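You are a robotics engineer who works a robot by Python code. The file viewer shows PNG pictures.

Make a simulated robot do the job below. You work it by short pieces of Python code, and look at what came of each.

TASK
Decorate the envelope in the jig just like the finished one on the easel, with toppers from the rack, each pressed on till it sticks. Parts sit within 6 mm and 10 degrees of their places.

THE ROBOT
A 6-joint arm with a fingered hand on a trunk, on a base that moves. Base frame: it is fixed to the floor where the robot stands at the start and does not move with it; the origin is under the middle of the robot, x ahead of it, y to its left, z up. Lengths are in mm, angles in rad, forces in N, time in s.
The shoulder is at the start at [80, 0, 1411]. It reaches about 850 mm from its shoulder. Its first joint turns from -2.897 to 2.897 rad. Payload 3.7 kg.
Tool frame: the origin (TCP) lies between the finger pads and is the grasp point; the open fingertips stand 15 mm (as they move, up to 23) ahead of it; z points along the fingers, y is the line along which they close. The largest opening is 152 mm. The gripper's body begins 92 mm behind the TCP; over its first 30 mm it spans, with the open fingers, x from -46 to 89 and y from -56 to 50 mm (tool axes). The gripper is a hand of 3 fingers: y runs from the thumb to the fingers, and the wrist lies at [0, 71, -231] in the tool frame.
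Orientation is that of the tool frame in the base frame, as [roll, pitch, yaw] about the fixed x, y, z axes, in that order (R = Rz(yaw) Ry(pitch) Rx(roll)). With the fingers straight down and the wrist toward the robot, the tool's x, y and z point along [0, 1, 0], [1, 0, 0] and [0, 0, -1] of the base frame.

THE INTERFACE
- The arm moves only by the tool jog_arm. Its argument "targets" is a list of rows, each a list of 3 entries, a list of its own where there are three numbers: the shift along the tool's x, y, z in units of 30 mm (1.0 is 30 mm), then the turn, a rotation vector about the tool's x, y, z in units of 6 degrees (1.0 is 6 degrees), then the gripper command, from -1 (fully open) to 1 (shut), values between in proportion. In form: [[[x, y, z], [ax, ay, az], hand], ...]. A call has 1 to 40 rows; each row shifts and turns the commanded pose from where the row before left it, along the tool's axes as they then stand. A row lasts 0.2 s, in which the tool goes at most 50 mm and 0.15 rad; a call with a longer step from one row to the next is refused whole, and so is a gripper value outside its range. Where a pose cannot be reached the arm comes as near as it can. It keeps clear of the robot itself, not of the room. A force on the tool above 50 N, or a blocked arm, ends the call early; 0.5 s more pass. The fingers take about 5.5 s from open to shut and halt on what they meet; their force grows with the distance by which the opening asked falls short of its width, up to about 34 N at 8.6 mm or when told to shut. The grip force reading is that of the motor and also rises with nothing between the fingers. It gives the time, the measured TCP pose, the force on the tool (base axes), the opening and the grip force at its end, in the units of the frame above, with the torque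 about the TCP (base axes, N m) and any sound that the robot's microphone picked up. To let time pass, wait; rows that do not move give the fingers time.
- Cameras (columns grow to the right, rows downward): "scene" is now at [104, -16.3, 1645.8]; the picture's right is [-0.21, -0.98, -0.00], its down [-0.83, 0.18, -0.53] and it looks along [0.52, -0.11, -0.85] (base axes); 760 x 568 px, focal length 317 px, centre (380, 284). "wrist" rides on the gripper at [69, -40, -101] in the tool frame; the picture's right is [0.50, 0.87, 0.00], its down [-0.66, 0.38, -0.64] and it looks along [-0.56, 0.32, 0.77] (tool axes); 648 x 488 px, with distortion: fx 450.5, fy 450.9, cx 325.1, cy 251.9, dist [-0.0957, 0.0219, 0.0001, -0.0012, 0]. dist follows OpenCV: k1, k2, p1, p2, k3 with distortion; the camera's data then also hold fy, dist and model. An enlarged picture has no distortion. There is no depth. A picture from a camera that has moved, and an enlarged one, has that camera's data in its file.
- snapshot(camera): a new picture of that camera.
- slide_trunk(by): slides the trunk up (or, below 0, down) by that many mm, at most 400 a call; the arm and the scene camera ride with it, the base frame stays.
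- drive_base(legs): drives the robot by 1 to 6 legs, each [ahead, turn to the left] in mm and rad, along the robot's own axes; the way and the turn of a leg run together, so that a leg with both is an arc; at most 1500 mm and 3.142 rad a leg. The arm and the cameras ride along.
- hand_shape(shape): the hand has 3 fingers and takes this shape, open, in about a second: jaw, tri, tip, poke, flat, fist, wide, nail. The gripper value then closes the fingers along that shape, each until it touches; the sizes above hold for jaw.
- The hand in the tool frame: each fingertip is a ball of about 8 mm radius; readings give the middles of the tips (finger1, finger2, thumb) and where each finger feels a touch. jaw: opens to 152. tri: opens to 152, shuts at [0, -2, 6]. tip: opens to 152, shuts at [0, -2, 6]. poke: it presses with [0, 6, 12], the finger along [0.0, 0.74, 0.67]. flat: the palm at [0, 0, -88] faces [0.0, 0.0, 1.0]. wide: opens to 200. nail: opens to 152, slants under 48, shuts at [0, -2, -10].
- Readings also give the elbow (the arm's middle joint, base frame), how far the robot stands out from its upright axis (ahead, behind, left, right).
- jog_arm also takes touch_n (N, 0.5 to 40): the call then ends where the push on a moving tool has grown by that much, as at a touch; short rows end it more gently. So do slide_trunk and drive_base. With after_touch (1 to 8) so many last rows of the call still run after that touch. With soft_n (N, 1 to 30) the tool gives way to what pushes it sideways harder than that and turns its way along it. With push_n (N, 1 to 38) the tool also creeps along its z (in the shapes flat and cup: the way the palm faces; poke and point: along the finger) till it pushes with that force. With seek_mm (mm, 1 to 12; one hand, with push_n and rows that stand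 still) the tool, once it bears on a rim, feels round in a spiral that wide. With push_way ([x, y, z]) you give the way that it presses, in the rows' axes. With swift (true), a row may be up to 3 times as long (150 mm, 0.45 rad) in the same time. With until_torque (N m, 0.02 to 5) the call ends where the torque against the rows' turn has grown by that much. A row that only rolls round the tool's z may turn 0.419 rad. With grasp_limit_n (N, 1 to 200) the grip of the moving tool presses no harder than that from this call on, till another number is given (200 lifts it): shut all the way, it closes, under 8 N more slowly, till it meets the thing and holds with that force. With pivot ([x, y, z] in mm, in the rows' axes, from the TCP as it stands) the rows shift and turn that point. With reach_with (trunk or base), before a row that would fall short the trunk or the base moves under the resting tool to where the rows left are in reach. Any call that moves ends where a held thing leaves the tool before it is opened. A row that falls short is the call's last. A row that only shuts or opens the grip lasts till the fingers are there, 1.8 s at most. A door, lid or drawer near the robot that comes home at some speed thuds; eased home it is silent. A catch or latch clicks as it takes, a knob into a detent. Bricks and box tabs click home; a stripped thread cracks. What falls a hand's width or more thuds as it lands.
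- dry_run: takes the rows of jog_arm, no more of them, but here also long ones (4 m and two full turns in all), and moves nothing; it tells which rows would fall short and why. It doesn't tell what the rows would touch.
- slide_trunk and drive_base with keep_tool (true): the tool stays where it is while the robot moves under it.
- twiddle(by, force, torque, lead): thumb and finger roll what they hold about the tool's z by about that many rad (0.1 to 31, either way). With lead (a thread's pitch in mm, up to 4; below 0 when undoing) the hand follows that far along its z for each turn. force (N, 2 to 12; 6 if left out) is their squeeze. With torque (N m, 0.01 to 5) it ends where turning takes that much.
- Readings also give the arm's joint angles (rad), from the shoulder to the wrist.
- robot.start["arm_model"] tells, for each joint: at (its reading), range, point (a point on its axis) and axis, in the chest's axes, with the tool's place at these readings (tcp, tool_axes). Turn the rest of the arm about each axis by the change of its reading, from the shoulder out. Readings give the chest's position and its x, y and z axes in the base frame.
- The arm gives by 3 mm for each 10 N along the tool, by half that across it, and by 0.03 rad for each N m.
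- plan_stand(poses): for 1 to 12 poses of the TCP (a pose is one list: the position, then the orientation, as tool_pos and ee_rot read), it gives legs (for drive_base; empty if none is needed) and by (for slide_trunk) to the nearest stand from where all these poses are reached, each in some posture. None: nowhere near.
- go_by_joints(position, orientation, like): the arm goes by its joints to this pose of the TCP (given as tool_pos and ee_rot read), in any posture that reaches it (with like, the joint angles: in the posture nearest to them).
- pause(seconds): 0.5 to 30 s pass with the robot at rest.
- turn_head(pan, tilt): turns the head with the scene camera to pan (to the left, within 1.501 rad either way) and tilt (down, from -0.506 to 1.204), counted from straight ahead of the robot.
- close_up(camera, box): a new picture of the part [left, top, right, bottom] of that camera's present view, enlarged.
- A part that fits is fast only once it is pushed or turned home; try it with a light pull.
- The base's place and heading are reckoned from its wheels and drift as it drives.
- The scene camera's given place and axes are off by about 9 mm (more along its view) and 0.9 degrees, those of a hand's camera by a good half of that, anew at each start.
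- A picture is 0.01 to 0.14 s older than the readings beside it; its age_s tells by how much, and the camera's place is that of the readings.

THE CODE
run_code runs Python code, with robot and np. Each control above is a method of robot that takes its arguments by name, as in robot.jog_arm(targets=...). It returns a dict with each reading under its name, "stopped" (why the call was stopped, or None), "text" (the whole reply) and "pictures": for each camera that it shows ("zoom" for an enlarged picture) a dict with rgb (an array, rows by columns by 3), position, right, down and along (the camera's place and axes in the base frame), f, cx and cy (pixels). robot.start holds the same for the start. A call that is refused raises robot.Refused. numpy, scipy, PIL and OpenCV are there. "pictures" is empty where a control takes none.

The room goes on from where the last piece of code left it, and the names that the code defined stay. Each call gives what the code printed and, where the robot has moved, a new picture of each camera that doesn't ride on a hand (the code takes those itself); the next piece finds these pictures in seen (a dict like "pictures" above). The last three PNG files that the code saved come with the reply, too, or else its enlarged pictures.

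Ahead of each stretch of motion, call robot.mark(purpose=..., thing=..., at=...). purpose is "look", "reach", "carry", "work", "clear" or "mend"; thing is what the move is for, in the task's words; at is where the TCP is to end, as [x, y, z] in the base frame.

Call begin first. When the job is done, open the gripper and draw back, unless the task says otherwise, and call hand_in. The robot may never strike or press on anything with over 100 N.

Request:
begin()

```text
The code runs in /workdir/runs/start0.
t: 0.0
tool_pos: [385.4, -374.5, 922.3]
ee_rot: [3.142, 0.002, 1.571]
wrist_force: [0.3, -0.9, -1.0]
wrist_torque: [0.01, 0.0, 0.02]
grip_width: 151.8
finger_force: 0.2
shape: jaw
fingertips: [[72.8, 42.0, 5.6], [-73.4, 42.0, 5.4], [-0.2, -84.2, 5.3]]
joint angles: [0.785, 0.806, 0.0, 0.721, -0.525, -2.005, -0.892]
elbow: [271.3, -191.6, 1198.8]
trunk travel left (down, up): [-771.0, 69.0]
robot x, y, heading: [-0.6, -2.8, 0.003]
stands out: [517.0, 268.0, 304.0, 460.0]
chest position: [0.2, 0.5, 1411.9]
chest axes: [[1.0, 0.0, 0.0], [0.0, 1.0, 0.0001], [0.0, -0.0001, 1.0]]
head pan, tilt: [-0.215, 1.012]
at 0 s; pictures: scene
```

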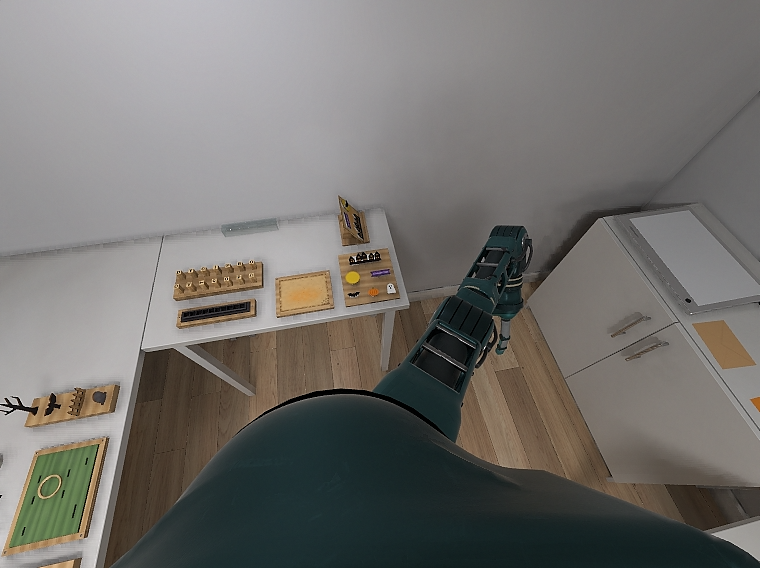

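```python
import numpy as np, cv2
from PIL import Image
print(robot.start.keys())
print(robot.start['arm_model'])
r=robot.close_up(camera='scene',box=[265,185,425,325])
z=r['pictures']['zoom']; print({k:v for k,v in z.items() if k!='rgb'}, z['rgb'].shape)
r=robot.close_up(camera='scene',box=[325,235,415,315])
r=robot.close_up(camera='scene',box=[320,188,390,250])
```

```text
dict_keys(['stopped', 'text', 't', 'tool_pos', 'ee_rot', 'wrist_force', 'wrist_torque', 'grip_width', 'finger_force', 'shape', 'fingertips', 'joint angles', 'elbow', 'trunk travel left (down, up)', 'robot x, y, heading', 'stands out', 'chest position', 'chest axes', 'head pan, tilt', 'pictures', 'arm_model'])
{'at': [0.78487, 0.80634, 0.0, 0.72065, -0.52447, -2.00503, -0.89221], 'range': [[-2.86234, 2.86234], [-1.15192, 2.16421], [0.0, 0.0], [0.03491, 2.56563], [-2.86234, 2.86234], [-2.00713, 0.95993], [-3.00197, 3.00197]], 'point': [[80.0, 0.2, 98.3], [80.0, 0.2, 0.1], [132.2, -52.1, -70.8], [271.4, -191.1, -210.8], [329.5, -249.2, -249.5], [455.3, -374.8, -257.3], [410.3, -374.8, -310.9]], 'axis': [[0.0, -0.0001, -1.0], [-0.7068, -0.7074, 0.0001], [0.0, 0.0, 0.0], [-0.7068, -0.7074, 0.0001], [0.7067, -0.7061, -0.0436], [-0.5963, -0.6277, 0.5004], [-0.6427, -0.0001, -0.7661]], 'slides': [False, False, False, False, False, False, False], 'tcp': [384.6, -374.8, -487.9], 'tool_axes': [[0.0, 1.0, -0.0001], [1.0, 0.0, 0.0001], [0.0001, -0.0001, -1.0]]}
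{'position': array([ 104. ,  -16.3, 1645.8]), 'right': array([-2.130e-01, -9.771e-01, -1.000e-04]), 'down': array([-0.8282,  0.1806, -0.5306]), 'along': array([ 0.5184, -0.1129, -0.8476]), 'f': 1287.1, 'cx': 522.0, 'cy': 401.7, 'age_s': 0.09} (568, 760, 3)
at 0 s; pictures: 002_zoom.png, 003_zoom.png, 004_zoom.png
```

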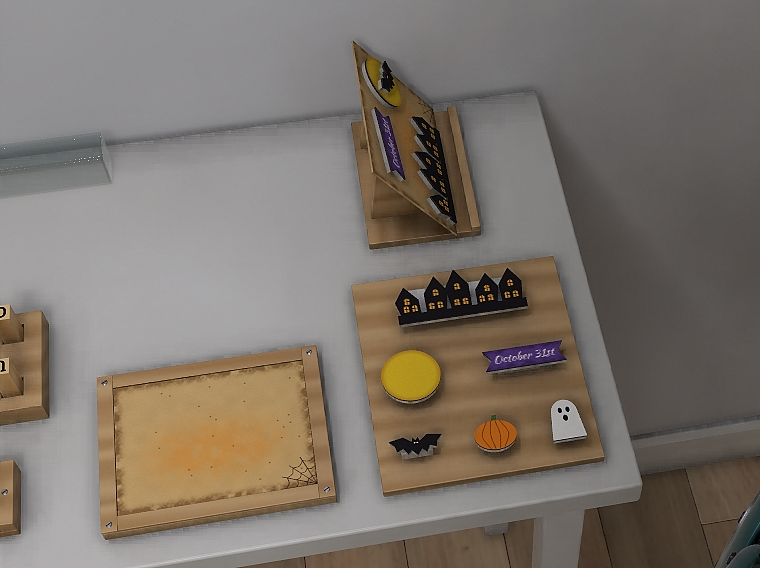

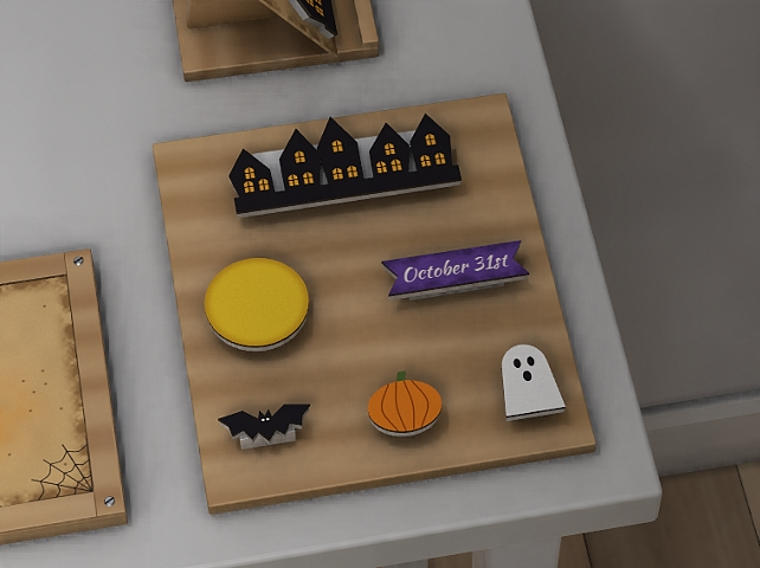

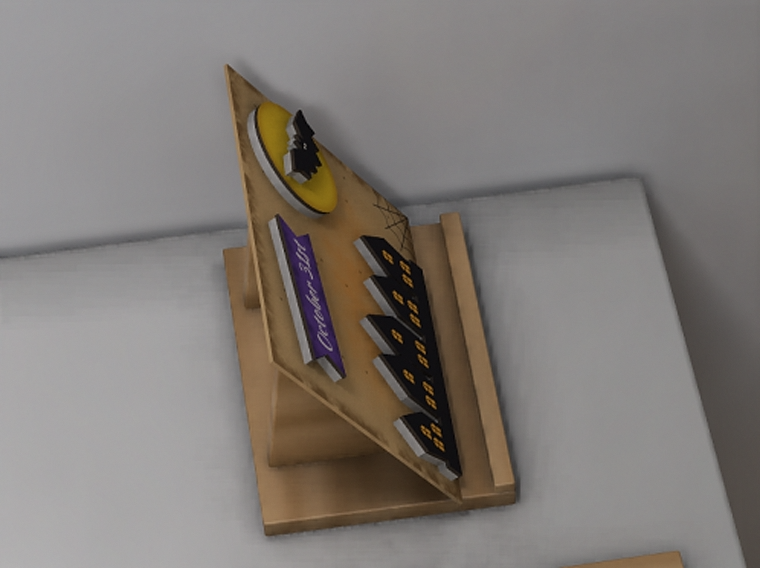

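```python
from scipy.spatial.transform import Rotation as Rot
def ray(p,u,v):
    if 'dist' in p and p.get('dist') is not None:
        K=np.array([[p['f'],0,p['cx']],[0,p.get('fy',p['f']),p['cy']],[0,0,1.]])
        x,y=cv2.undistortPoints(np.array([[[u,v]]],float),K,np.array(p['dist'],float))[0,0]
    else:
        x,y=(u-p['cx'])/p['f'],(v-p['cy'])/p['f']
    d=np.array(p['along'])+x*np.array(p['right'])+y*np.array(p['down'])
    return np.array(p['position'],float),d/np.linalg.norm(d)
def onz(p,u,v,z):
    o,d=ray(p,u,v); return o+d*(z-o[2])/d[2]
def meta(p): return {k:v for k,v in p.items() if k!='rgb'}
S0=robot.start['pictures']['scene']
Z0=z
w=robot.snapshot(camera='wrist')['pictures']['wrist']; print(meta(w)); W0=w
Image.fromarray(w['rgb']).save('w0.png')
for zz in (700,750,800,850):
    print(zz,[onz(Z0,u,v,zz).round(0) for u,v in [(98,377),(316,346),(336,500),(102,535),(640,487),(537,92)]])
print(onz(S0,385,370,0),onz(S0,440,296,0),onz(S0,250,393,0))
```

```text
{'position': array([ 343.4, -306.6, 1024.2]), 'right': array([8.660e-01, 5.001e-01, 5.000e-04]), 'down': array([ 0.383 , -0.6639,  0.6424]), 'along': array([ 0.3216, -0.5561, -0.7664]), 'f': 450.5, 'cx': 325.1, 'cy': 251.9, 'fy': 450.9, 'dist': array([-0.0957,  0.0219,  0.0001, -0.0012,  0.    ]), 'model': 'radial', 'age_s': 0.106}
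700 [array([787., 216., 700.]), array([779.,  25., 700.]), array([621.,  29., 700.]), array([630., 219., 700.]), array([ 580., -220.,  700.]), array([1044., -237.,  700.])]
750 [array([751., 204., 750.]), array([743.,  22., 750.]), array([594.,  26., 750.]), array([602., 207., 750.]), array([ 555., -210.,  750.]), array([ 994., -225.,  750.])]
800 [array([715., 191., 800.]), array([707.,  20., 800.]), array([567.,  24., 800.]), array([575., 194., 800.]), array([ 529., -199.,  800.]), array([ 944., -213.,  800.])]
850 [array([678., 179., 850.]), array([672.,  18., 850.]), array([539.,  21., 850.]), array([547., 182., 850.]), array([ 504., -188.,  850.]), array([ 895., -202.,  850.])]
[ 586.22185825 -147.9980913     0.        ] [ 951.4293827 -568.0495396    0.       ] [617.12772757 542.39005413   0.        ]
at 0 s; pictures: w0.png
```

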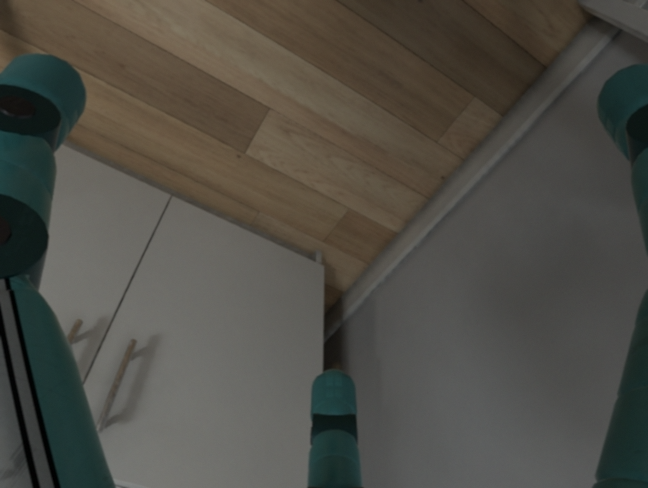

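```python
zt=790
pts={'houses':(461,300),'moon':(411,375),'banner':(525,356),'bat':(415,444),'envTL':(113,388),'envTR':(303,362),'envBR':(317,484),'envBL':(117,515),'easel_base':(369,245),'easel_base2':(480,231)}
P={k:onz(Z0,*v,zt) for k,v in pts.items()}
for k in P: print(k,P[k].round(0))
for yaw in (np.pi/2,-np.pi/2):
    poses=[[*P[k][:2],z_,np.pi,0,yaw] for k in ['houses','banner','bat','envTL','envBL','envTR'] for z_ in (zt,zt+80)]
    poses=[[float(a) for a in p] for p in poses]
    try:
        r=robot.plan_stand(poses=poses); print(yaw,r['text'])
    except Exception as e: print(e)
r=robot.close_up(camera='scene',box=[340,270,467,385]); ZL=r['pictures']['zoom']
r=robot.close_up(camera='scene',box=[320,188,390,250]); ZE0=r['pictures']['zoom']
r=robot.close_up(camera='scene',box=[325,235,415,315]); ZR0=r['pictures']['zoom']
r=robot.close_up(camera='scene',box=[262,258,350,325]); ZJ0=r['pictures']['zoom']
for n,p in (('zl',ZL),('zj0',ZJ0)): Image.fromarray(p['rgb']).save(n+'.png')
```

```text
houses [ 735. -102.  790.]
moon [671. -49. 790.]
banner [ 669. -142.  790.]
bat [607. -42. 790.]
envTL [709. 183. 790.]
envTR [701.  33. 790.]
envBR [589.  36. 790.]
envBL [594. 185. 790.]
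easel_base [808. -37. 790.]
easel_base2 [ 803. -132.  790.]
1.5707963267948966 legs: None
by: None
-1.5707963267948966 legs: [[0.0, 0.244], [309.2, 0.0], [0.0, -0.244]]
by: -100.0
at 0 s; pictures: scene, zl.png, zj0.png
```

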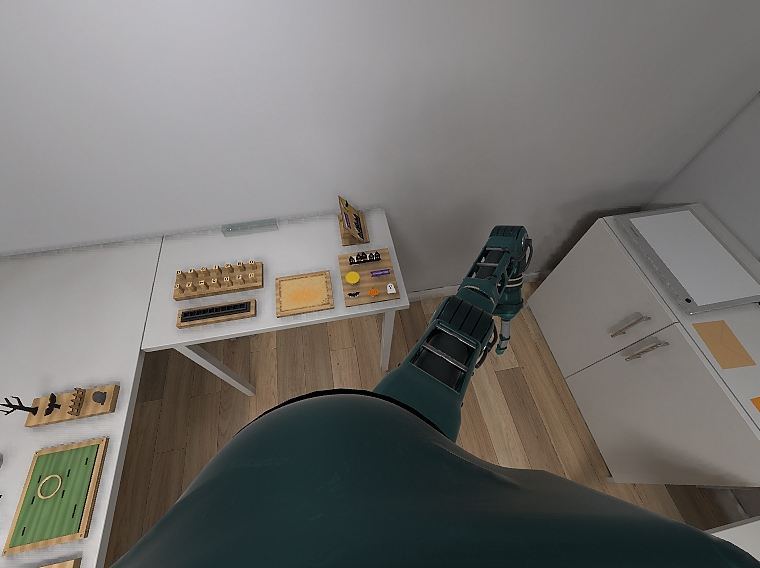

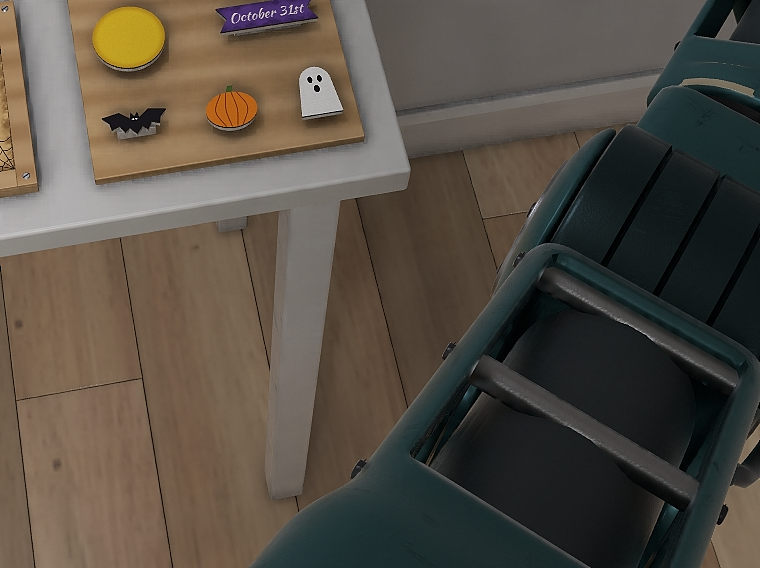

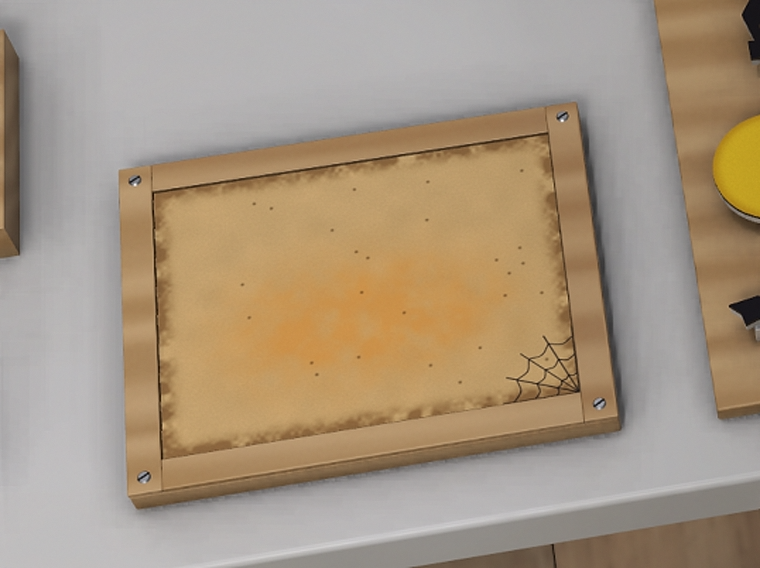

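```python
print([onz(ZL,u,v,0).round(0) for u,v in [(272,498),(303,494),(219,231),(246,228),(410,158),(645,122)]])
for zz in (720,740,760,780,800):
    print(zz,[onz(Z0,u,v,zz).round(0) for u,v in [(640,487),(537,92)]],onz(ZL,410,173,zz).round(0))
AM=robot.start['arm_model']
q0=np.array(AM['at']); QR=np.array(AM['range']); AP=np.array(AM['point']); AX=np.array(AM['axis'])
T0=np.array(AM['tcp']); R0=np.array(AM['tool_axes']).T
idx=[0,1,3,4,5,6]
def fk(q,pts=False):
    R=np.eye(3); t=np.zeros(3); out=[]
    for i in range(7):
        out.append(R@AP[i]+t)
        if i==2: continue
        Ri=Rot.from_rotvec(AX[i]/np.linalg.norm(AX[i])*(q[i]-q0[i])).as_matrix()
        t=t+R@(AP[i]-Ri@AP[i]); R=R@Ri
    if pts: return R@T0+t,R@R0,np.array(out)
    return R@T0+t,R@R0
from scipy.optimize import least_squares
def ik(p,R,qi):
    def f(x):
        q=np.zeros(7); q[idx]=x
        t,Rr=fk(q)
        return np.r_[t-p,200*Rot.from_matrix(Rr@R.T).as_rotvec()]
    x0=np.clip(np.array(qi)[idx],QR[idx,0]+1e-4,QR[idx,1]-1e-4)
    s=least_squares(f,x0,bounds=(QR[idx,0],QR[idx,1]),max_nfev=60)
    q=np.zeros(7); q[idx]=s.x
    return q,np.linalg.norm(s.fun)
def Rdown(yaw): return Rot.from_euler('xyz',[np.pi,0,yaw]).as_matrix()
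rng=np.random.default_rng(0)
def allik(p,R,n=14):
    sols=[]
    for k in range(n):
        qi=rng.uniform(QR[:,0],QR[:,1]); qi[0]=-np.arctan2(p[1],p[0]-80)
        q,e=ik(p,R,qi)
        if e<0.5 and not any(np.abs(q-s).max()<0.05 for s in sols): sols.append(q)
    return sols
for bx,dz in ((200,-200),(250,-200),(200,-300)):
    ch=np.array([bx,0,1412+dz])
    for p in ([760,-105,760],[620,-45,760],[700,170,760],[620,-45,860]):
        print(bx,dz,p,[s.round(2).tolist() for s in allik(np.array(p)-ch,Rdown(-np.pi/2),8)])
```

```text
[array([ 586., -130.,    0.]), array([ 583., -163.,    0.]), array([ 905., -137.,    0.]), array([ 902., -169.,    0.]), array([ 951., -380.,    0.]), array([ 938., -671.,    0.])]
720 [array([ 570., -216.,  720.]), array([1024., -232.,  720.])] [ 569. -218.  720.]
740 [array([ 560., -212.,  740.]), array([1004., -227.,  740.])] [ 559. -213.  740.]
760 [array([ 550., -207.,  760.]), array([ 984., -223.,  760.])] [ 549. -209.  760.]
780 [array([ 539., -203.,  780.]), array([ 964., -218.,  780.])] [ 539. -205.  780.]
800 [array([ 529., -199.,  800.]), array([ 944., -213.,  800.])] [ 529. -200.  800.]
200 -200 [760, -105, 760] [[0.25, 0.42, 0.0, 1.58, 0.17, -1.32, 2.91]]
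200 -200 [620, -45, 760] [[0.17, 0.01, 0.0, 2.17, 0.11, -1.48, 3.0]]
200 -200 [700, 170, 760] [[-0.45, 0.32, 0.0, 1.74, -0.29, -1.42, -2.74]]
200 -200 [620, -45, 860] []
250 -200 [760, -105, 760] [[0.28, 0.28, 0.0, 1.8, 0.18, -1.4, 2.89]]
250 -200 [620, -45, 760] [[0.2, -0.13, 0.0, 2.31, 0.13, -1.49, 2.98]]
250 -200 [700, 170, 760] [[-0.52, 0.2, 0.0, 1.92, -0.32, -1.49, -2.7]]
250 -200 [620, -45, 860] []
200 -300 [760, -105, 760] [[0.25, 0.54, 0.0, 1.77, 0.16, -1.64, 2.96]]
200 -300 [620, -45, 760] []
200 -300 [700, 170, 760] [[-0.45, 0.47, 0.0, 1.93, -0.29, -1.74, -2.83]]
200 -300 [620, -45, 860] []
at 0 s; pictures: none, as the robot has not moved
```

```python
print('cab floor',[onz(S0,u,v,0).round(0) for u,v in [(527,302),(612,480),(700,487),(705,530)]])
for zz in (750,850,950): print('cab top',zz,[onz(S0,u,v,zz).round(0) for u,v in [(600,218),(678,322),(759,432),(705,532)]])
print('left table',[onz(S0,u,v,760).round(0) for u,v in [(141,350),(97,565)]])
for bx,by,dz in ((235,-255,-150),(235,-255,-200),(235,-255,-250)):
    ch=np.array([bx,by,1412+dz]); print(bx,by,dz)
    for p in ([760,-105,770],[690,-146,770],[690,-146,850],[620,-45,770],[620,-45,850],[715,150,760],[630,160,760],[700,60,840]):
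        q,e=ik(np.array(p)-ch,Rdown(-np.pi/2),[-.5,.3,0,1.8,-.3,-1.4,-2.6]); print('  ',p,q.round(2),round(e,1))
```

```text
cab floor [array([  803., -1058.,     0.]), array([ -105., -1019.,     0.]), array([ -210., -1379.,     0.]), array([ -343., -1289.,     0.])]
cab top 750 [array([  764., -1023.,   750.]), array([  319., -1008.,   750.]), array([   4., -995.,  750.]), array([-142., -707.,  750.])]
cab top 850 [array([ 690., -910.,  850.]), array([ 295., -898.,  850.]), array([  15., -885.,  850.]), array([-115., -629.,  850.])]
cab top 950 [array([ 616., -798.,  950.]), array([ 271., -787.,  950.]), array([  26., -776.,  950.]), array([ -87., -552.,  950.])]
left table [array([572., 595., 760.]), array([ 87., 601., 760.])]
235 -255 -150
   [760, -105, 770] [-0.38  0.33  0.    1.56 -0.25 -1.24 -2.76] 0.0
   [690, -146, 770] [-0.34  0.1   0.    1.89 -0.22 -1.33 -2.82] 0.0
   [690, -146, 850] [-0.34  0.2   0.    2.09 -0.22 -1.62 -2.88] 0.0
   [620, -45, 770] [-0.73  0.08  0.    1.92 -0.45 -1.45 -2.48] 0.0
   [620, -45, 850] [-0.73  0.18  0.    2.12 -0.45 -1.72 -2.61] 0.0
   [715, 150, 760] [-0.89  0.77  0.    0.74 -0.59 -1.1  -2.09] 0.0
   [630, 160, 760] [-1.04  0.58  0.    1.1  -0.61 -1.33 -2.06] 0.0
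   [700, 60, 840] [-0.79  0.51  0.    1.54 -0.47 -1.52 -2.46] 0.0
235 -255 -200
   [760, -105, 770] [-0.38  0.37  0.    1.7  -0.24 -1.41 -2.8 ] 0.0
   [690, -146, 770] [-0.34  0.16  0.    2.02 -0.22 -1.51 -2.86] 0.0
   [690, -146, 850] [-0.34  0.3   0.    2.18 -0.22 -1.8  -2.93] 0.0
   [620, -45, 770] [-0.73  0.13  0.    2.05 -0.44 -1.62 -2.56] 0.0
   [620, -45, 850] [-0.73  0.28  0.    2.21 -0.47 -1.9  -2.7 ] 0.0
   [715, 150, 760] [-0.89  0.75  0.    0.97 -0.55 -1.28 -2.21] 0.0
   [630, 160, 760] [-1.04  0.6   0.    1.26 -0.59 -1.48 -2.16] 0.0
   [700, 60, 840] [-0.79  0.57  0.    1.64 -0.47 -1.66 -2.53] 0.0
235 -255 -250
   [760, -105, 770] [-0.38  0.43  0.    1.8  -0.24 -1.57 -2.84] 0.0
   [690, -146, 770] [-0.34  0.24  0.    2.13 -0.22 -1.69 -2.9 ] 0.0
   [690, -146, 850] [-0.34  0.42  0.    2.24 -0.24 -1.98 -2.97] 0.0
   [620, -45, 770] [-0.73  0.22  0.    2.16 -0.46 -1.79 -2.65] 0.0
   [620, -45, 850] [-0.74  0.37  0.    2.28 -0.51 -2.01 -2.78] 10.0
   [715, 150, 760] [-0.89  0.77  0.    1.12 -0.53 -1.43 -2.3 ] 0.0
   [630, 160, 760] [-1.04  0.63  0.    1.39 -0.59 -1.61 -2.25] 0.0
   [700, 60, 840] [-0.79  0.65  0.    1.7  -0.48 -1.79 -2.6 ] 0.0
at 0 s; pictures: none, as the robot has not moved
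```

```python
r=robot.close_up(camera='scene',box=[580,430,760,568])
def sim(legs):
    x=y=h=0; out=[]
    for L,a in legs:
        for k in range(10):
            x+=L/10*np.cos(h+a/20); y+=L/10*np.sin(h+a/20); h+=a/10
            c,s=np.cos(h),np.sin(h); out.append((x,y,h,x+385*c+375*s,y+385*s-375*c,x+300*c-304*s,y+300*s+304*c))
    return np.array(out)
np.set_printoptions(suppress=True,linewidth=150)
print(sim([[40,-0.98],[230,0],[90,0.98]])[1::2].round(2))
```

```text
[[   7.95   -0.78   -0.2   312.55 -443.58  361.41  238.97]
 [  15.6    -3.1    -0.39  228.13 -496.74  408.98  163.23]
 [  22.65   -6.86   -0.59  134.98 -532.44  440.89   79.68]
 [  28.83  -11.92   -0.78   36.66 -549.31  455.92   -8.49]
 [  33.91  -18.09   -0.98  -63.07 -546.71  453.49  -97.9 ]
 [  59.53  -56.29   -0.98  -37.45 -584.92  479.11 -136.11]
 [  85.16  -94.49   -0.98  -11.83 -623.12  504.74 -174.31]
 [ 110.78 -132.7    -0.98   13.8  -661.32  530.36 -212.51]
 [ 136.4  -170.9    -0.98   39.42 -699.52  555.98 -250.71]
 [ 162.03 -209.1    -0.98   65.04 -737.73  581.6  -288.92]
 [ 173.45 -222.98   -0.78  181.28 -760.37  600.54 -219.56]
 [ 187.37 -234.37   -0.59  299.69 -759.95  605.61 -147.84]
 [ 203.23 -242.83   -0.39  415.76 -736.47  596.61  -76.5 ]
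 [ 220.44 -248.04   -0.2   525.03 -690.84  573.89   -8.29]
 [ 238.33 -249.8    -0.    623.33 -624.8   538.33   54.2 ]]
at 0 s; pictures: 013_zoom.png
```

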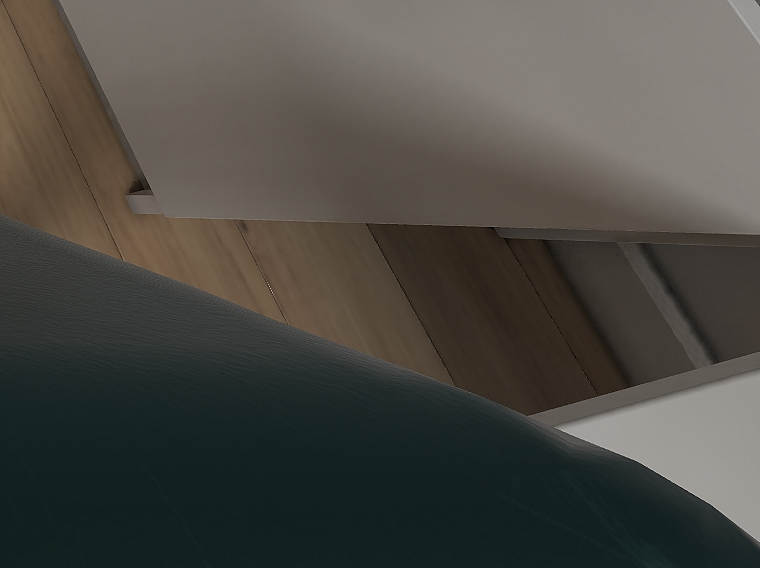

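```python
robot.mark(purpose='reach',thing='toppers on the rack',at=[622,-621,922])
r=robot.drive_base(legs=[[30,-1.1],[168,0],[170,1.1]]); print(r['text'])
robot.mark(purpose='look',thing='finished envelope on the easel',at=[float(a) for a in r['tool_pos']])
r=robot.turn_head(pan=0.45,tilt=0.95); print(r['text'])
```

```text
t: 6.8
tool_pos: [628.1, -619.4, 923.4]
ee_rot: [-3.141, 0.001, 1.565]
wrist_force: [1.4, 0.4, 0.4]
wrist_torque: [-0.01, 0.02, -0.03]
grip_width: 151.8
finger_force: 0.0
shape: jaw
fingertips: [[72.8, 42.0, 5.6], [-73.4, 42.0, 5.4], [-0.2, -84.2, 5.3]]
joint angles: [0.784, 0.808, 0.0, 0.721, -0.525, -2.007, -0.892]
elbow: [513.4, -435.1, 1199.6]
trunk travel left (down, up): [-771.0, 69.0]
robot x, y, heading: [246.8, -241.1, 0.0]
stands out: [519.0, 268.0, 304.0, 460.0]
chest position: [246.3, -240.3, 1409.3]
chest axes: [[1.0, -0.006, -0.0012], [0.006, 1.0, -0.0003], [0.0013, 0.0003, 1.0]]
head pan, tilt: [-0.215, 1.012]
t: 8.2
tool_pos: [626.8, -619.5, 923.3]
ee_rot: [-3.142, 0.001, 1.562]
wrist_force: [-0.3, -0.2, 0.5]
wrist_torque: [0.01, -0.01, -0.04]
grip_width: 151.8
finger_force: 0.0
shape: jaw
fingertips: [[72.8, 42.0, 5.6], [-73.4, 42.0, 5.4], [-0.2, -84.2, 5.3]]
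joint angles: [0.784, 0.806, 0.0, 0.721, -0.524, -2.005, -0.892]
elbow: [513.4, -435.1, 1199.6]
trunk travel left (down, up): [-771.0, 69.0]
robot x, y, heading: [246.5, -241.1, -0.001]
stands out: [518.0, 268.0, 304.0, 460.0]
chest position: [243.6, -242.2, 1410.7]
chest axes: [[1.0, -0.0066, 0.0], [0.0066, 1.0, 0.0002], [-0.0001, -0.0002, 1.0]]
head pan, tilt: [0.45, 0.949]
at 8 s; pictures: scene
```

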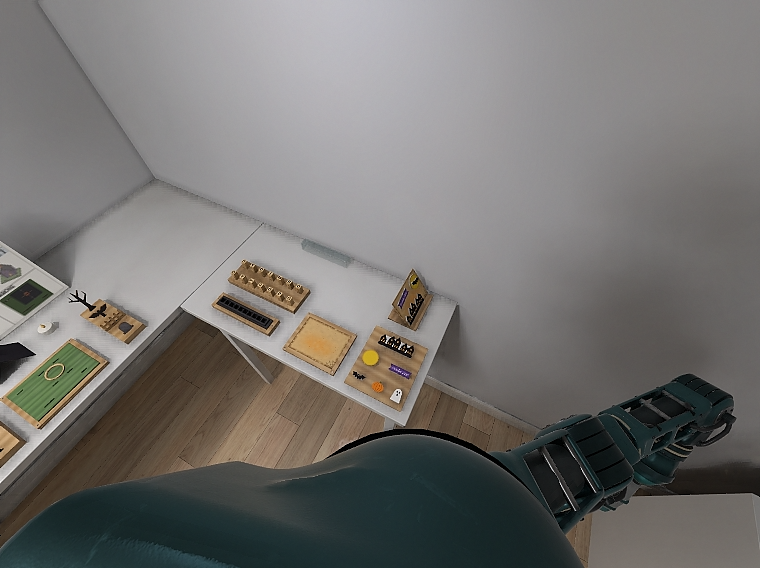

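```python
S1=seen['scene']
def zoom(cam,box): return robot.close_up(camera=cam,box=[float(b) for b in box])['pictures']['zoom']
def save(p,n): Image.fromarray(p['rgb'] if isinstance(p,dict) else p).save(n+'.png')
ZE1=zoom('scene',[365,262,460,335]); ZR1=zoom('scene',[325,320,450,415]); ZJ1=zoom('scene',[270,305,370,380])
save(ZE1,'ze1');save(ZR1,'zr1');save(ZJ1,'zj1')
print(meta(ZE1))
```

```text
{'position': array([ 346.6, -208.1, 1650.6]), 'right': array([ 0.429 , -0.9033, -0.0002]), 'down': array([-0.7345, -0.3487, -0.5821]), 'along': array([ 0.5258,  0.2498, -0.8131]), 'f': 2468.5, 'cx': 127.1, 'cy': 171.2, 'age_s': 0.101}
at 8 s; pictures: ze1.png, zr1.png, zj1.png
```

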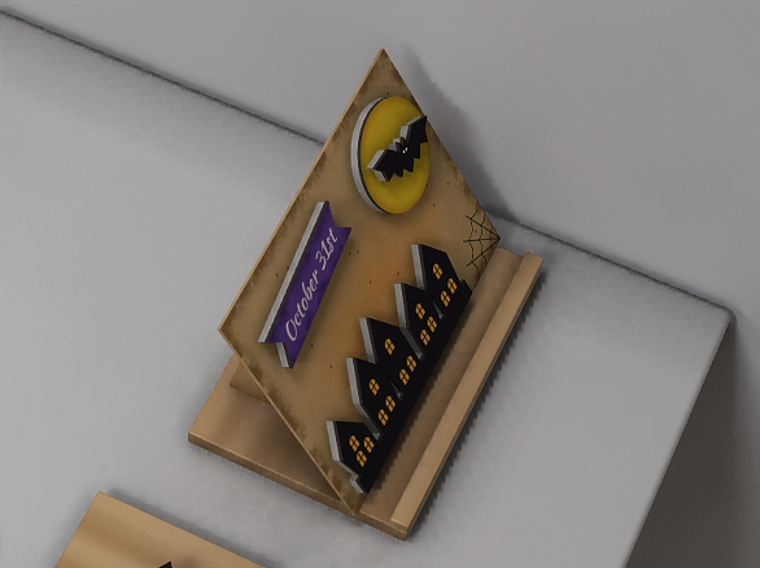

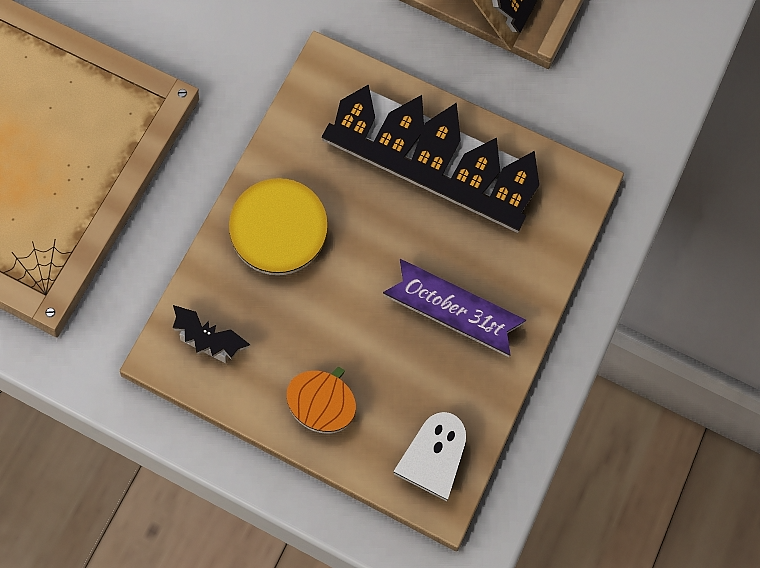

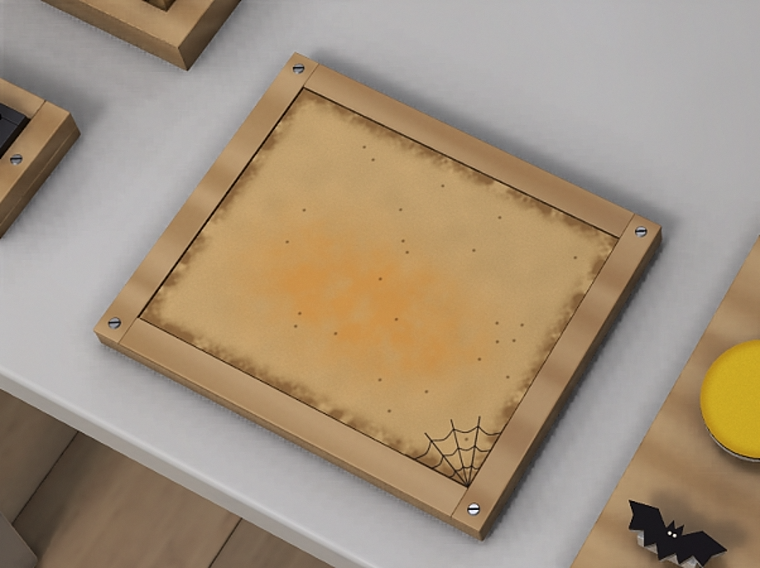

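```python
def tri(obs):
    A=np.zeros((3,3)); b=np.zeros(3); rs=[ray(*o) for o in obs]
    for o,d in rs:
        M=np.eye(3)-np.outer(d,d); A+=M; b+=M@o
    X=np.linalg.solve(A,b)
    return X,[round(float(np.linalg.norm(np.cross(X-o,d))),1) for o,d in rs]
for a,b in zip([(135,181),(562,117),(599,404),(144,477)],[(298,68),(641,231),(474,509),(114,323)]):
    print(tri([(ZJ0,*a),(ZJ1,*b)]))
for a,b in zip([(153,144),(506,93),(596,445),(209,508),(382,261),(520,240),(332,116)],[(315,31),(623,175),(457,546),(121,373),(401,259),(526,319),(456,103)]):
    print(tri([(ZR0,*a),(ZR1,*b)]))
for a,b in zip([(228,65),(273,362),(463,501)],[(384,49),(221,330),(355,518)]):
    print(tri([(ZE0,*a),(ZE1,*b)]))
```

```text
(array([679.79789895, 178.47930206, 843.17143591]), [3.0, 3.0])
(array([676.24276365,  26.63842868, 841.03828166]), [3.0, 3.0])
(array([559.07911297,  29.88387796, 836.67294673]), [3.3, 3.3])
(array([562.14463873, 181.80441855, 840.09569223]), [3.2, 3.2])
(array([733.72823197, -14.49435574, 838.7019044 ]), [2.6, 2.6])
(array([ 725.42365083, -174.71284367,  842.53440661]), [2.8, 2.8])
(array([ 546.39765061, -170.67246705,  830.3745955 ]), [4.2, 4.2])
(array([550.43935216,  -9.54117986, 830.87009678]), [3.1, 3.1])
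(array([ 642.86871872, -100.75361986,  849.18235857]), [3.1, 3.1])
(array([ 641.37693209, -160.81989335,  848.72163031]), [3.4, 3.4])
(array([719.40285285, -93.76182793, 855.75039902]), [3.1, 3.1])
(array([899.9462475 , -51.24420122, 933.09030528]), [1.9, 1.9])
(array([766.3883634 , -45.4565062 , 925.81516848]), [2.3, 2.3])
(array([ 760.09651146, -104.39563348,  846.48687561]), [2.3, 2.3])
at 8 s; pictures: none, as the robot has not moved
```

```python
robot.mark(purpose='reach',thing='toppers on the rack',at=[627,-620,793])
r=robot.slide_trunk(by=-130); print(r['text'])
S2=robot.snapshot(camera='scene')['pictures']['scene']
ZE2=zoom('scene',[370,235,465,312]); ZR2=zoom('scene',[325,300,452,400]); ZJ2=zoom('scene',[260,285,365,365])
save(ZE2,'ze2');save(ZR2,'zr2');save(ZJ2,'zj2')
print(meta(ZE2))
```

```text
t: 10.3
tool_pos: [626.5, -619.6, 794.3]
ee_rot: [-3.142, 0.001, 1.562]
wrist_force: [-1.6, -0.2, -0.3]
wrist_torque: [0.01, -0.01, 0.01]
grip_width: 151.8
finger_force: 0.0
shape: jaw
fingertips: [[72.8, 42.0, 5.6], [-73.4, 42.0, 5.4], [-0.2, -84.2, 5.3]]
joint angles: [0.784, 0.806, 0.0, 0.724, -0.525, -2.009, -0.894]
elbow: [514.5, -435.9, 1070.8]
trunk travel left (down, up): [-641.0, 199.0]
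robot x, y, heading: [246.5, -241.1, -0.001]
stands out: [517.0, 268.0, 304.0, 460.0]
chest position: [243.9, -242.6, 1281.7]
chest axes: [[1.0, -0.0066, 0.0001], [0.0066, 1.0, 0.0], [-0.0001, 0.0, 1.0]]
head pan, tilt: [0.45, 0.949]
{'position': array([ 346.5, -207.8, 1521.3]), 'right': array([ 0.4291, -0.9032,  0.    ]), 'down': array([-0.7344, -0.3489, -0.5821]), 'along': array([ 0.5258,  0.2498, -0.8131]), 'f': 2340.2, 'cx': 103.4, 'cy': 361.5, 'age_s': 0.096}
at 10 s; pictures: scene, ze2.png, zr2.png, zj2.png
```

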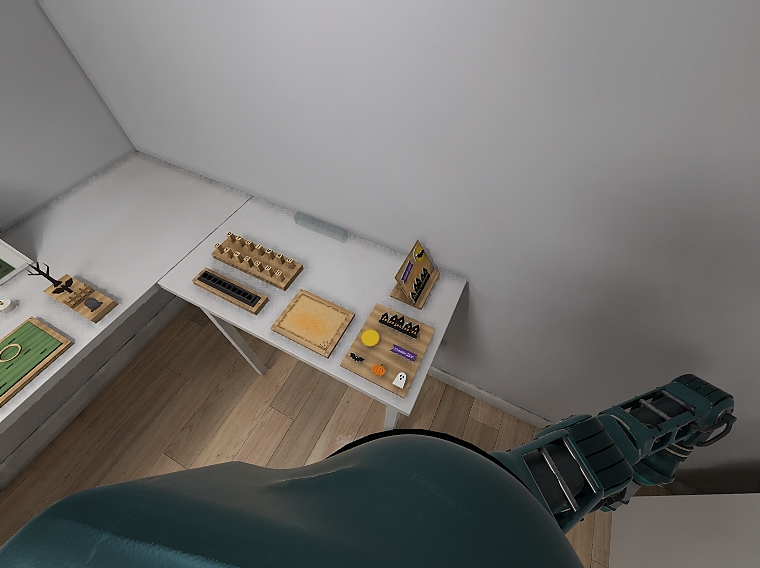

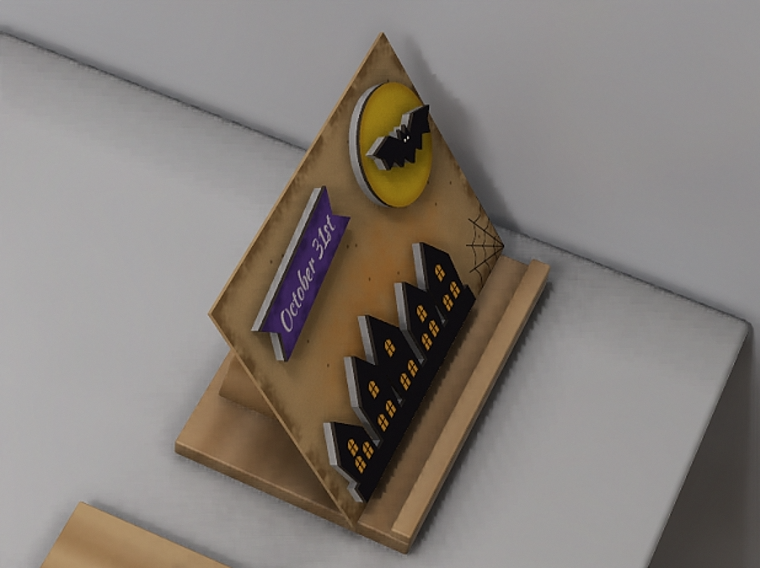

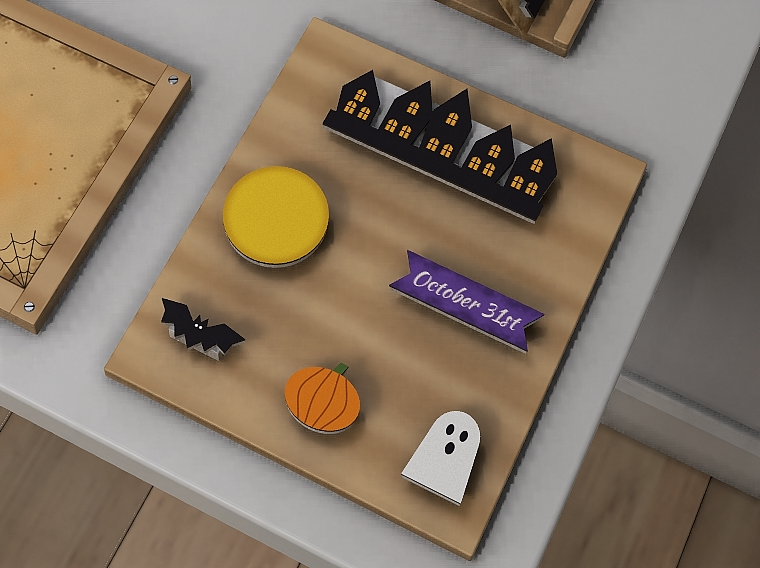

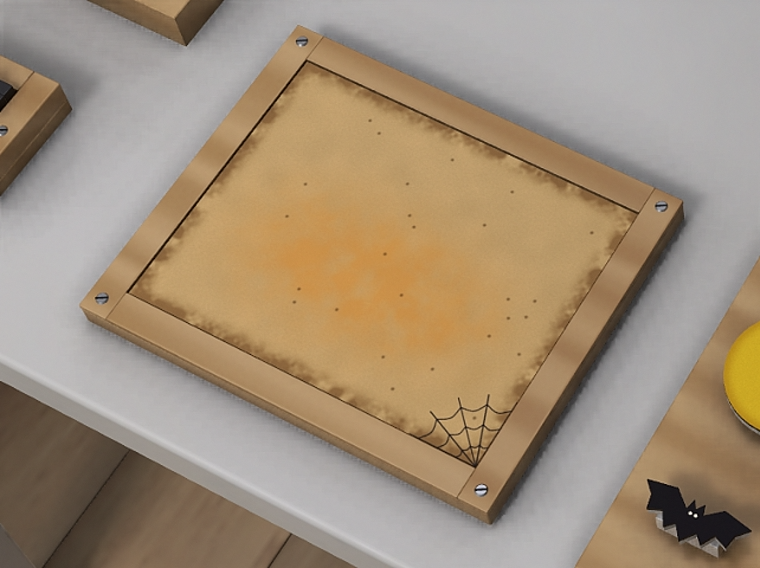

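```python
def refine(p,u,v,rad=4):
    g=cv2.cvtColor(p['rgb'],cv2.COLOR_RGB2GRAY).astype(float)
    d=cv2.GaussianBlur(g,(0,0),rad)-cv2.GaussianBlur(g,(0,0),rad/4)
    u0,v0=int(round(u)),int(round(v))
    w=d[v0-rad:v0+rad+1,u0-rad:u0+rad+1]; j,i=np.unravel_index(w.argmax(),w.shape); u0+=i-rad; v0+=j-rad
    w=d[v0-3:v0+4,u0-3:u0+4]; w=np.clip(w-0.4*w.max(),0,None); yy,xx=np.mgrid[-3:4,-3:4]
    return np.array([u0+(w*xx).sum()/w.sum(),v0+(w*yy).sum()/w.sum()])
dots2=np.array([refine(ZJ2,*a) for a in [(370,120),(379,133),(452,160),(512,192),(592,232),(407,184),(305,184),(287,216),(409,215),(414,227),(484,225),(385,254),(401,295),(299,289),(294,302),(337,309),(508,299),(535,301),(508,318),(526,317),(489,336),(519,354),(383,357),(432,369),(392,389)]])
scr0=np.float32([(135,181),(562,117),(599,404),(144,477)]); scr1=np.float32([(298,68),(641,231),(474,509),(114,323)]); scr2=np.float32([(302,41),(661,206),(481,490),(101,298)])
def hmap(H,p): return cv2.perspectiveTransform(np.float64(p).reshape(-1,1,2),H).reshape(-1,2)
dots1=np.array([refine(ZJ1,*a) for a in hmap(cv2.getPerspectiveTransform(scr2,scr1),dots2)])
dots0=np.array([refine(ZJ0,*a) for a in hmap(cv2.getPerspectiveTransform(scr2,scr0),dots2)])
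X=np.array([tri([(ZJ1,*a),(ZJ2,*b)])[0] for a,b in zip(dots1,dots2)]); print(X.mean(0),X[:,2].std())
X=np.array([tri([(ZJ0,*a),(ZJ2,*b)])[0] for a,b in zip(dots0,dots2)]); print(X.mean(0),X[:,2].std())
def camR(p): 
    M=np.array([p['right'],p['down'],p['along']],float).T
    U,_,Vt=np.linalg.svd(M); return U@Vt
def proj(p,X):
    Xc=(np.atleast_2d(X)-np.array(p['position']))@camR(p)
    K=np.array([[p['f'],0,p['cx']],[0,p.get('fy',p['f']),p['cy']],[0,0,1.]])
    d=np.array(p['dist'],float) if p.get('dist') is not None else np.zeros(5)
    return cv2.projectPoints(Xc,np.zeros(3),np.zeros(3),K,d)[0].reshape(-1,2)
def adj(p,rv,dt=np.zeros(3),world=None):
    R=camR(p); q=dict(p); pos=np.array(p['position'])+R@dt; R=R@Rot.from_rotvec(rv).as_matrix()
    if world is not None:
        Rz=Rot.from_rotvec([0,0,world[2]]).as_matrix(); R=Rz@R; pos=Rz@pos+np.array([world[0],world[1],0])
    q.update(position=pos,right=R[:,0],down=R[:,1],along=R[:,2]); return q
tracks=[[(ZJ0,0,a),(ZJ1,1,b),(ZJ2,2,c)] for a,b,c in zip(dots0,dots1,dots2)]
tracks+=[[(ZJ0,0,a),(ZJ1,1,b),(ZJ2,2,c)] for a,b,c in zip(scr0,scr1,scr2)]
tracks+=[[(ZR0,0,a),(ZR1,1,b),(ZR2,2,c)] for a,b,c in zip([(153,144),(506,93),(596,445),(209,508),(382,261),(520,240),(332,116)],[(315,31),(623,175),(457,546),(121,373),(401,259),(526,319),(456,103)],[(315,17),(647,163),(472,555),(105,371),(408,250),(544,314),(467,88)])]
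tracks+=[[(ZE0,0,a),(ZE1,1,b),(ZE2,2,c)] for a,b,c in zip([(228,65),(273,362),(463,501)],[(384,49),(221,330),(355,518)],[(383,33),(212,315),(354,528)])]
def res(x,show=False):
    out=[]; Xs=[]
    for t in tracks:
        ps=[(adj(p,x[:3],world=x[3:6] if k==0 else None),*uv) for p,k,uv in t]
        X,_=tri(ps); Xs.append(X)
        for p,u,v in ps: out+=list(proj(p,X)[0]-[u,v])
    Xs=np.array(Xs)
    out+=list((Xs[:25,2]-Xs[:25,2].mean())*2); out+=list((Xs[29:33,2]-Xs[29:33,2].mean())*1)
    out+=list(x[:3]/0.016)+list(x[3:5]/10)+[x[5]/0.02]
    if show: return Xs
    return np.array(out)
s=least_squares(res,np.zeros(6),x_scale=[.01,.01,.01,10,10,.01]); print(s.x,np.sqrt((s.fun**2).mean()))
Xs=res(s.x,True); print(Xs[:25].mean(0),Xs[:25,2].std()); print(Xs[25:].round(1)); SC=s.x.copy()
```

```text
[648.540408   118.39173887 770.00439025] 3.1699356764342723
[621.9157429   88.8190004  836.64031056] 0.9295470028186757
[-0.01694103  0.00940488 -0.01736088  4.67836864  1.94917644  0.00123153] 0.3356891924598366
[627.52023745  89.18976345 794.01131178] 0.09096996339654008
[[ 687.3  181.9  794.3]
 [ 685.7   23.7  793.7]
 [ 561.9   25.2  794.1]
 [ 563.3  183.1  795.7]
 [ 747.9  -18.4  788.2]
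 [ 743.3 -186.8  791.8]
 [ 551.8 -184.2  788.8]
 [ 553.4  -16.1  788.4]
 [ 652.5 -109.7  804.5]
 [ 652.  -172.7  804. ]
 [ 734.4 -101.3  807.3]
 [ 927.9  -52.9  881.1]
 [ 783.4  -48.9  880.1]
 [ 778.8 -112.4  794.2]]
at 10 s; pictures: none, as the robot has not moved
```

```python
def ortho(p,O,ex,ey,xr,yr,s=5):
    xs=np.arange(xr[0],xr[1],1/s); ys=np.arange(yr[1],yr[0],-1/s)
    gx,gy=np.meshgrid(xs,ys); X=np.array(O)+gx[...,None]*np.array(ex)+gy[...,None]*np.array(ey)
    Xc=(X.reshape(-1,3)-np.array(p['position']))@camR(p); x=Xc[:,0]/Xc[:,2]; y=Xc[:,1]/Xc[:,2]
    if p.get('dist') is not None:
        k1,k2,p1,p2,k3=p['dist']; r2=x*x+y*y; c=1+k1*r2+k2*r2*r2
        x,y=x*c+2*p1*x*y+p2*(r2+2*x*x),y*c+p1*(r2+2*y*y)+2*p2*x*y
    u=(p['f']*x+p['cx']).reshape(gx.shape); v=(p.get('fy',p['f'])*y+p['cy']).reshape(gx.shape)
    u[(Xc[:,2]<=1).reshape(gx.shape)]=-10
    return cv2.remap(p['rgb'],u.astype(np.float32),v.astype(np.float32),cv2.INTER_CUBIC)
def grid(im,xr,yr,s=5,step=10):
    im=im.copy(); ov=im.copy()
    for x in np.arange(np.ceil(xr[0]/step)*step,xr[1],step):
        u=int(round((x-xr[0])*s)); cv2.line(ov,(u,0),(u,im.shape[0]),(0,255,255),1); cv2.putText(im,str(int(x)),(u+1,10),0,0.35,(255,0,0),1)
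    for y in np.arange(np.ceil(yr[0]/step)*step,yr[1],step):
        v=int(round((yr[1]-y)*s)); cv2.line(ov,(0,v),(im.shape[1],v),(0,255,255),1); cv2.putText(im,str(int(y)),(0,v-1),0,0.35,(255,0,0),1)
    return cv2.addWeighted(im,0.8,ov,0.2,0)
A=lambda p: adj(p,SC[:3])
cj=np.array([onz(A(ZJ2),u,v,794) for u,v in [(308,63),(637,215),(476,467),(128,293)]]); print(cj.round(1),np.linalg.norm(cj-np.roll(cj,-1,0),axis=1))
EO=Xs[25:29].mean(0); EO[2]=794
ex=(Xs[26]-Xs[25]+Xs[27]-Xs[28]); ex[2]=0; ex/=np.linalg.norm(ex); ey=np.cross([0,0,1],ex); print(EO,ex)
save(grid(ortho(A(ZJ2),EO,ex,ey,(-90,90),(-70,70)),(-90,90),(-70,70)),'oj')
ce=[tri([(A(ZE1),*a),(A(ZE2),*b)])[0] for a,b in zip([(223,331),(385,50),(500,238),(355,518)],[(213,316),(384,34),(504,247),(354,528)])]
print(np.round(ce,1))
big=cv2.resize(ZE2['rgb'][20:550,190:530],None,fx=2.5,fy=2.5,interpolation=cv2.INTER_CUBIC); save(big,'bigE')
save(grid(ortho(A(ZR2),[0,0,805],[0,-1,0],[1,0,0],(10,200),(540,760),4),(10,200),(540,760),4),'or')
```

```text
[[680.2 174.3 794. ]
 [678.4  29.8 794. ]
 [568.2  31.2 794. ]
 [569.7 176.7 794. ]] [144.57215159 110.121015   145.54973045 110.47367507]
[624.56683143 103.48135989 794.        ] [-0.00958165 -0.99995409  0.        ]
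[[ 783.2  -49.6  880.2]
 [ 929.2  -52.9  879.5]
 [ 929.3 -115.6  786.7]
 [ 777.8 -112.8  795.6]]
at 10 s; pictures: oj.png, bigE.png, or.png
```

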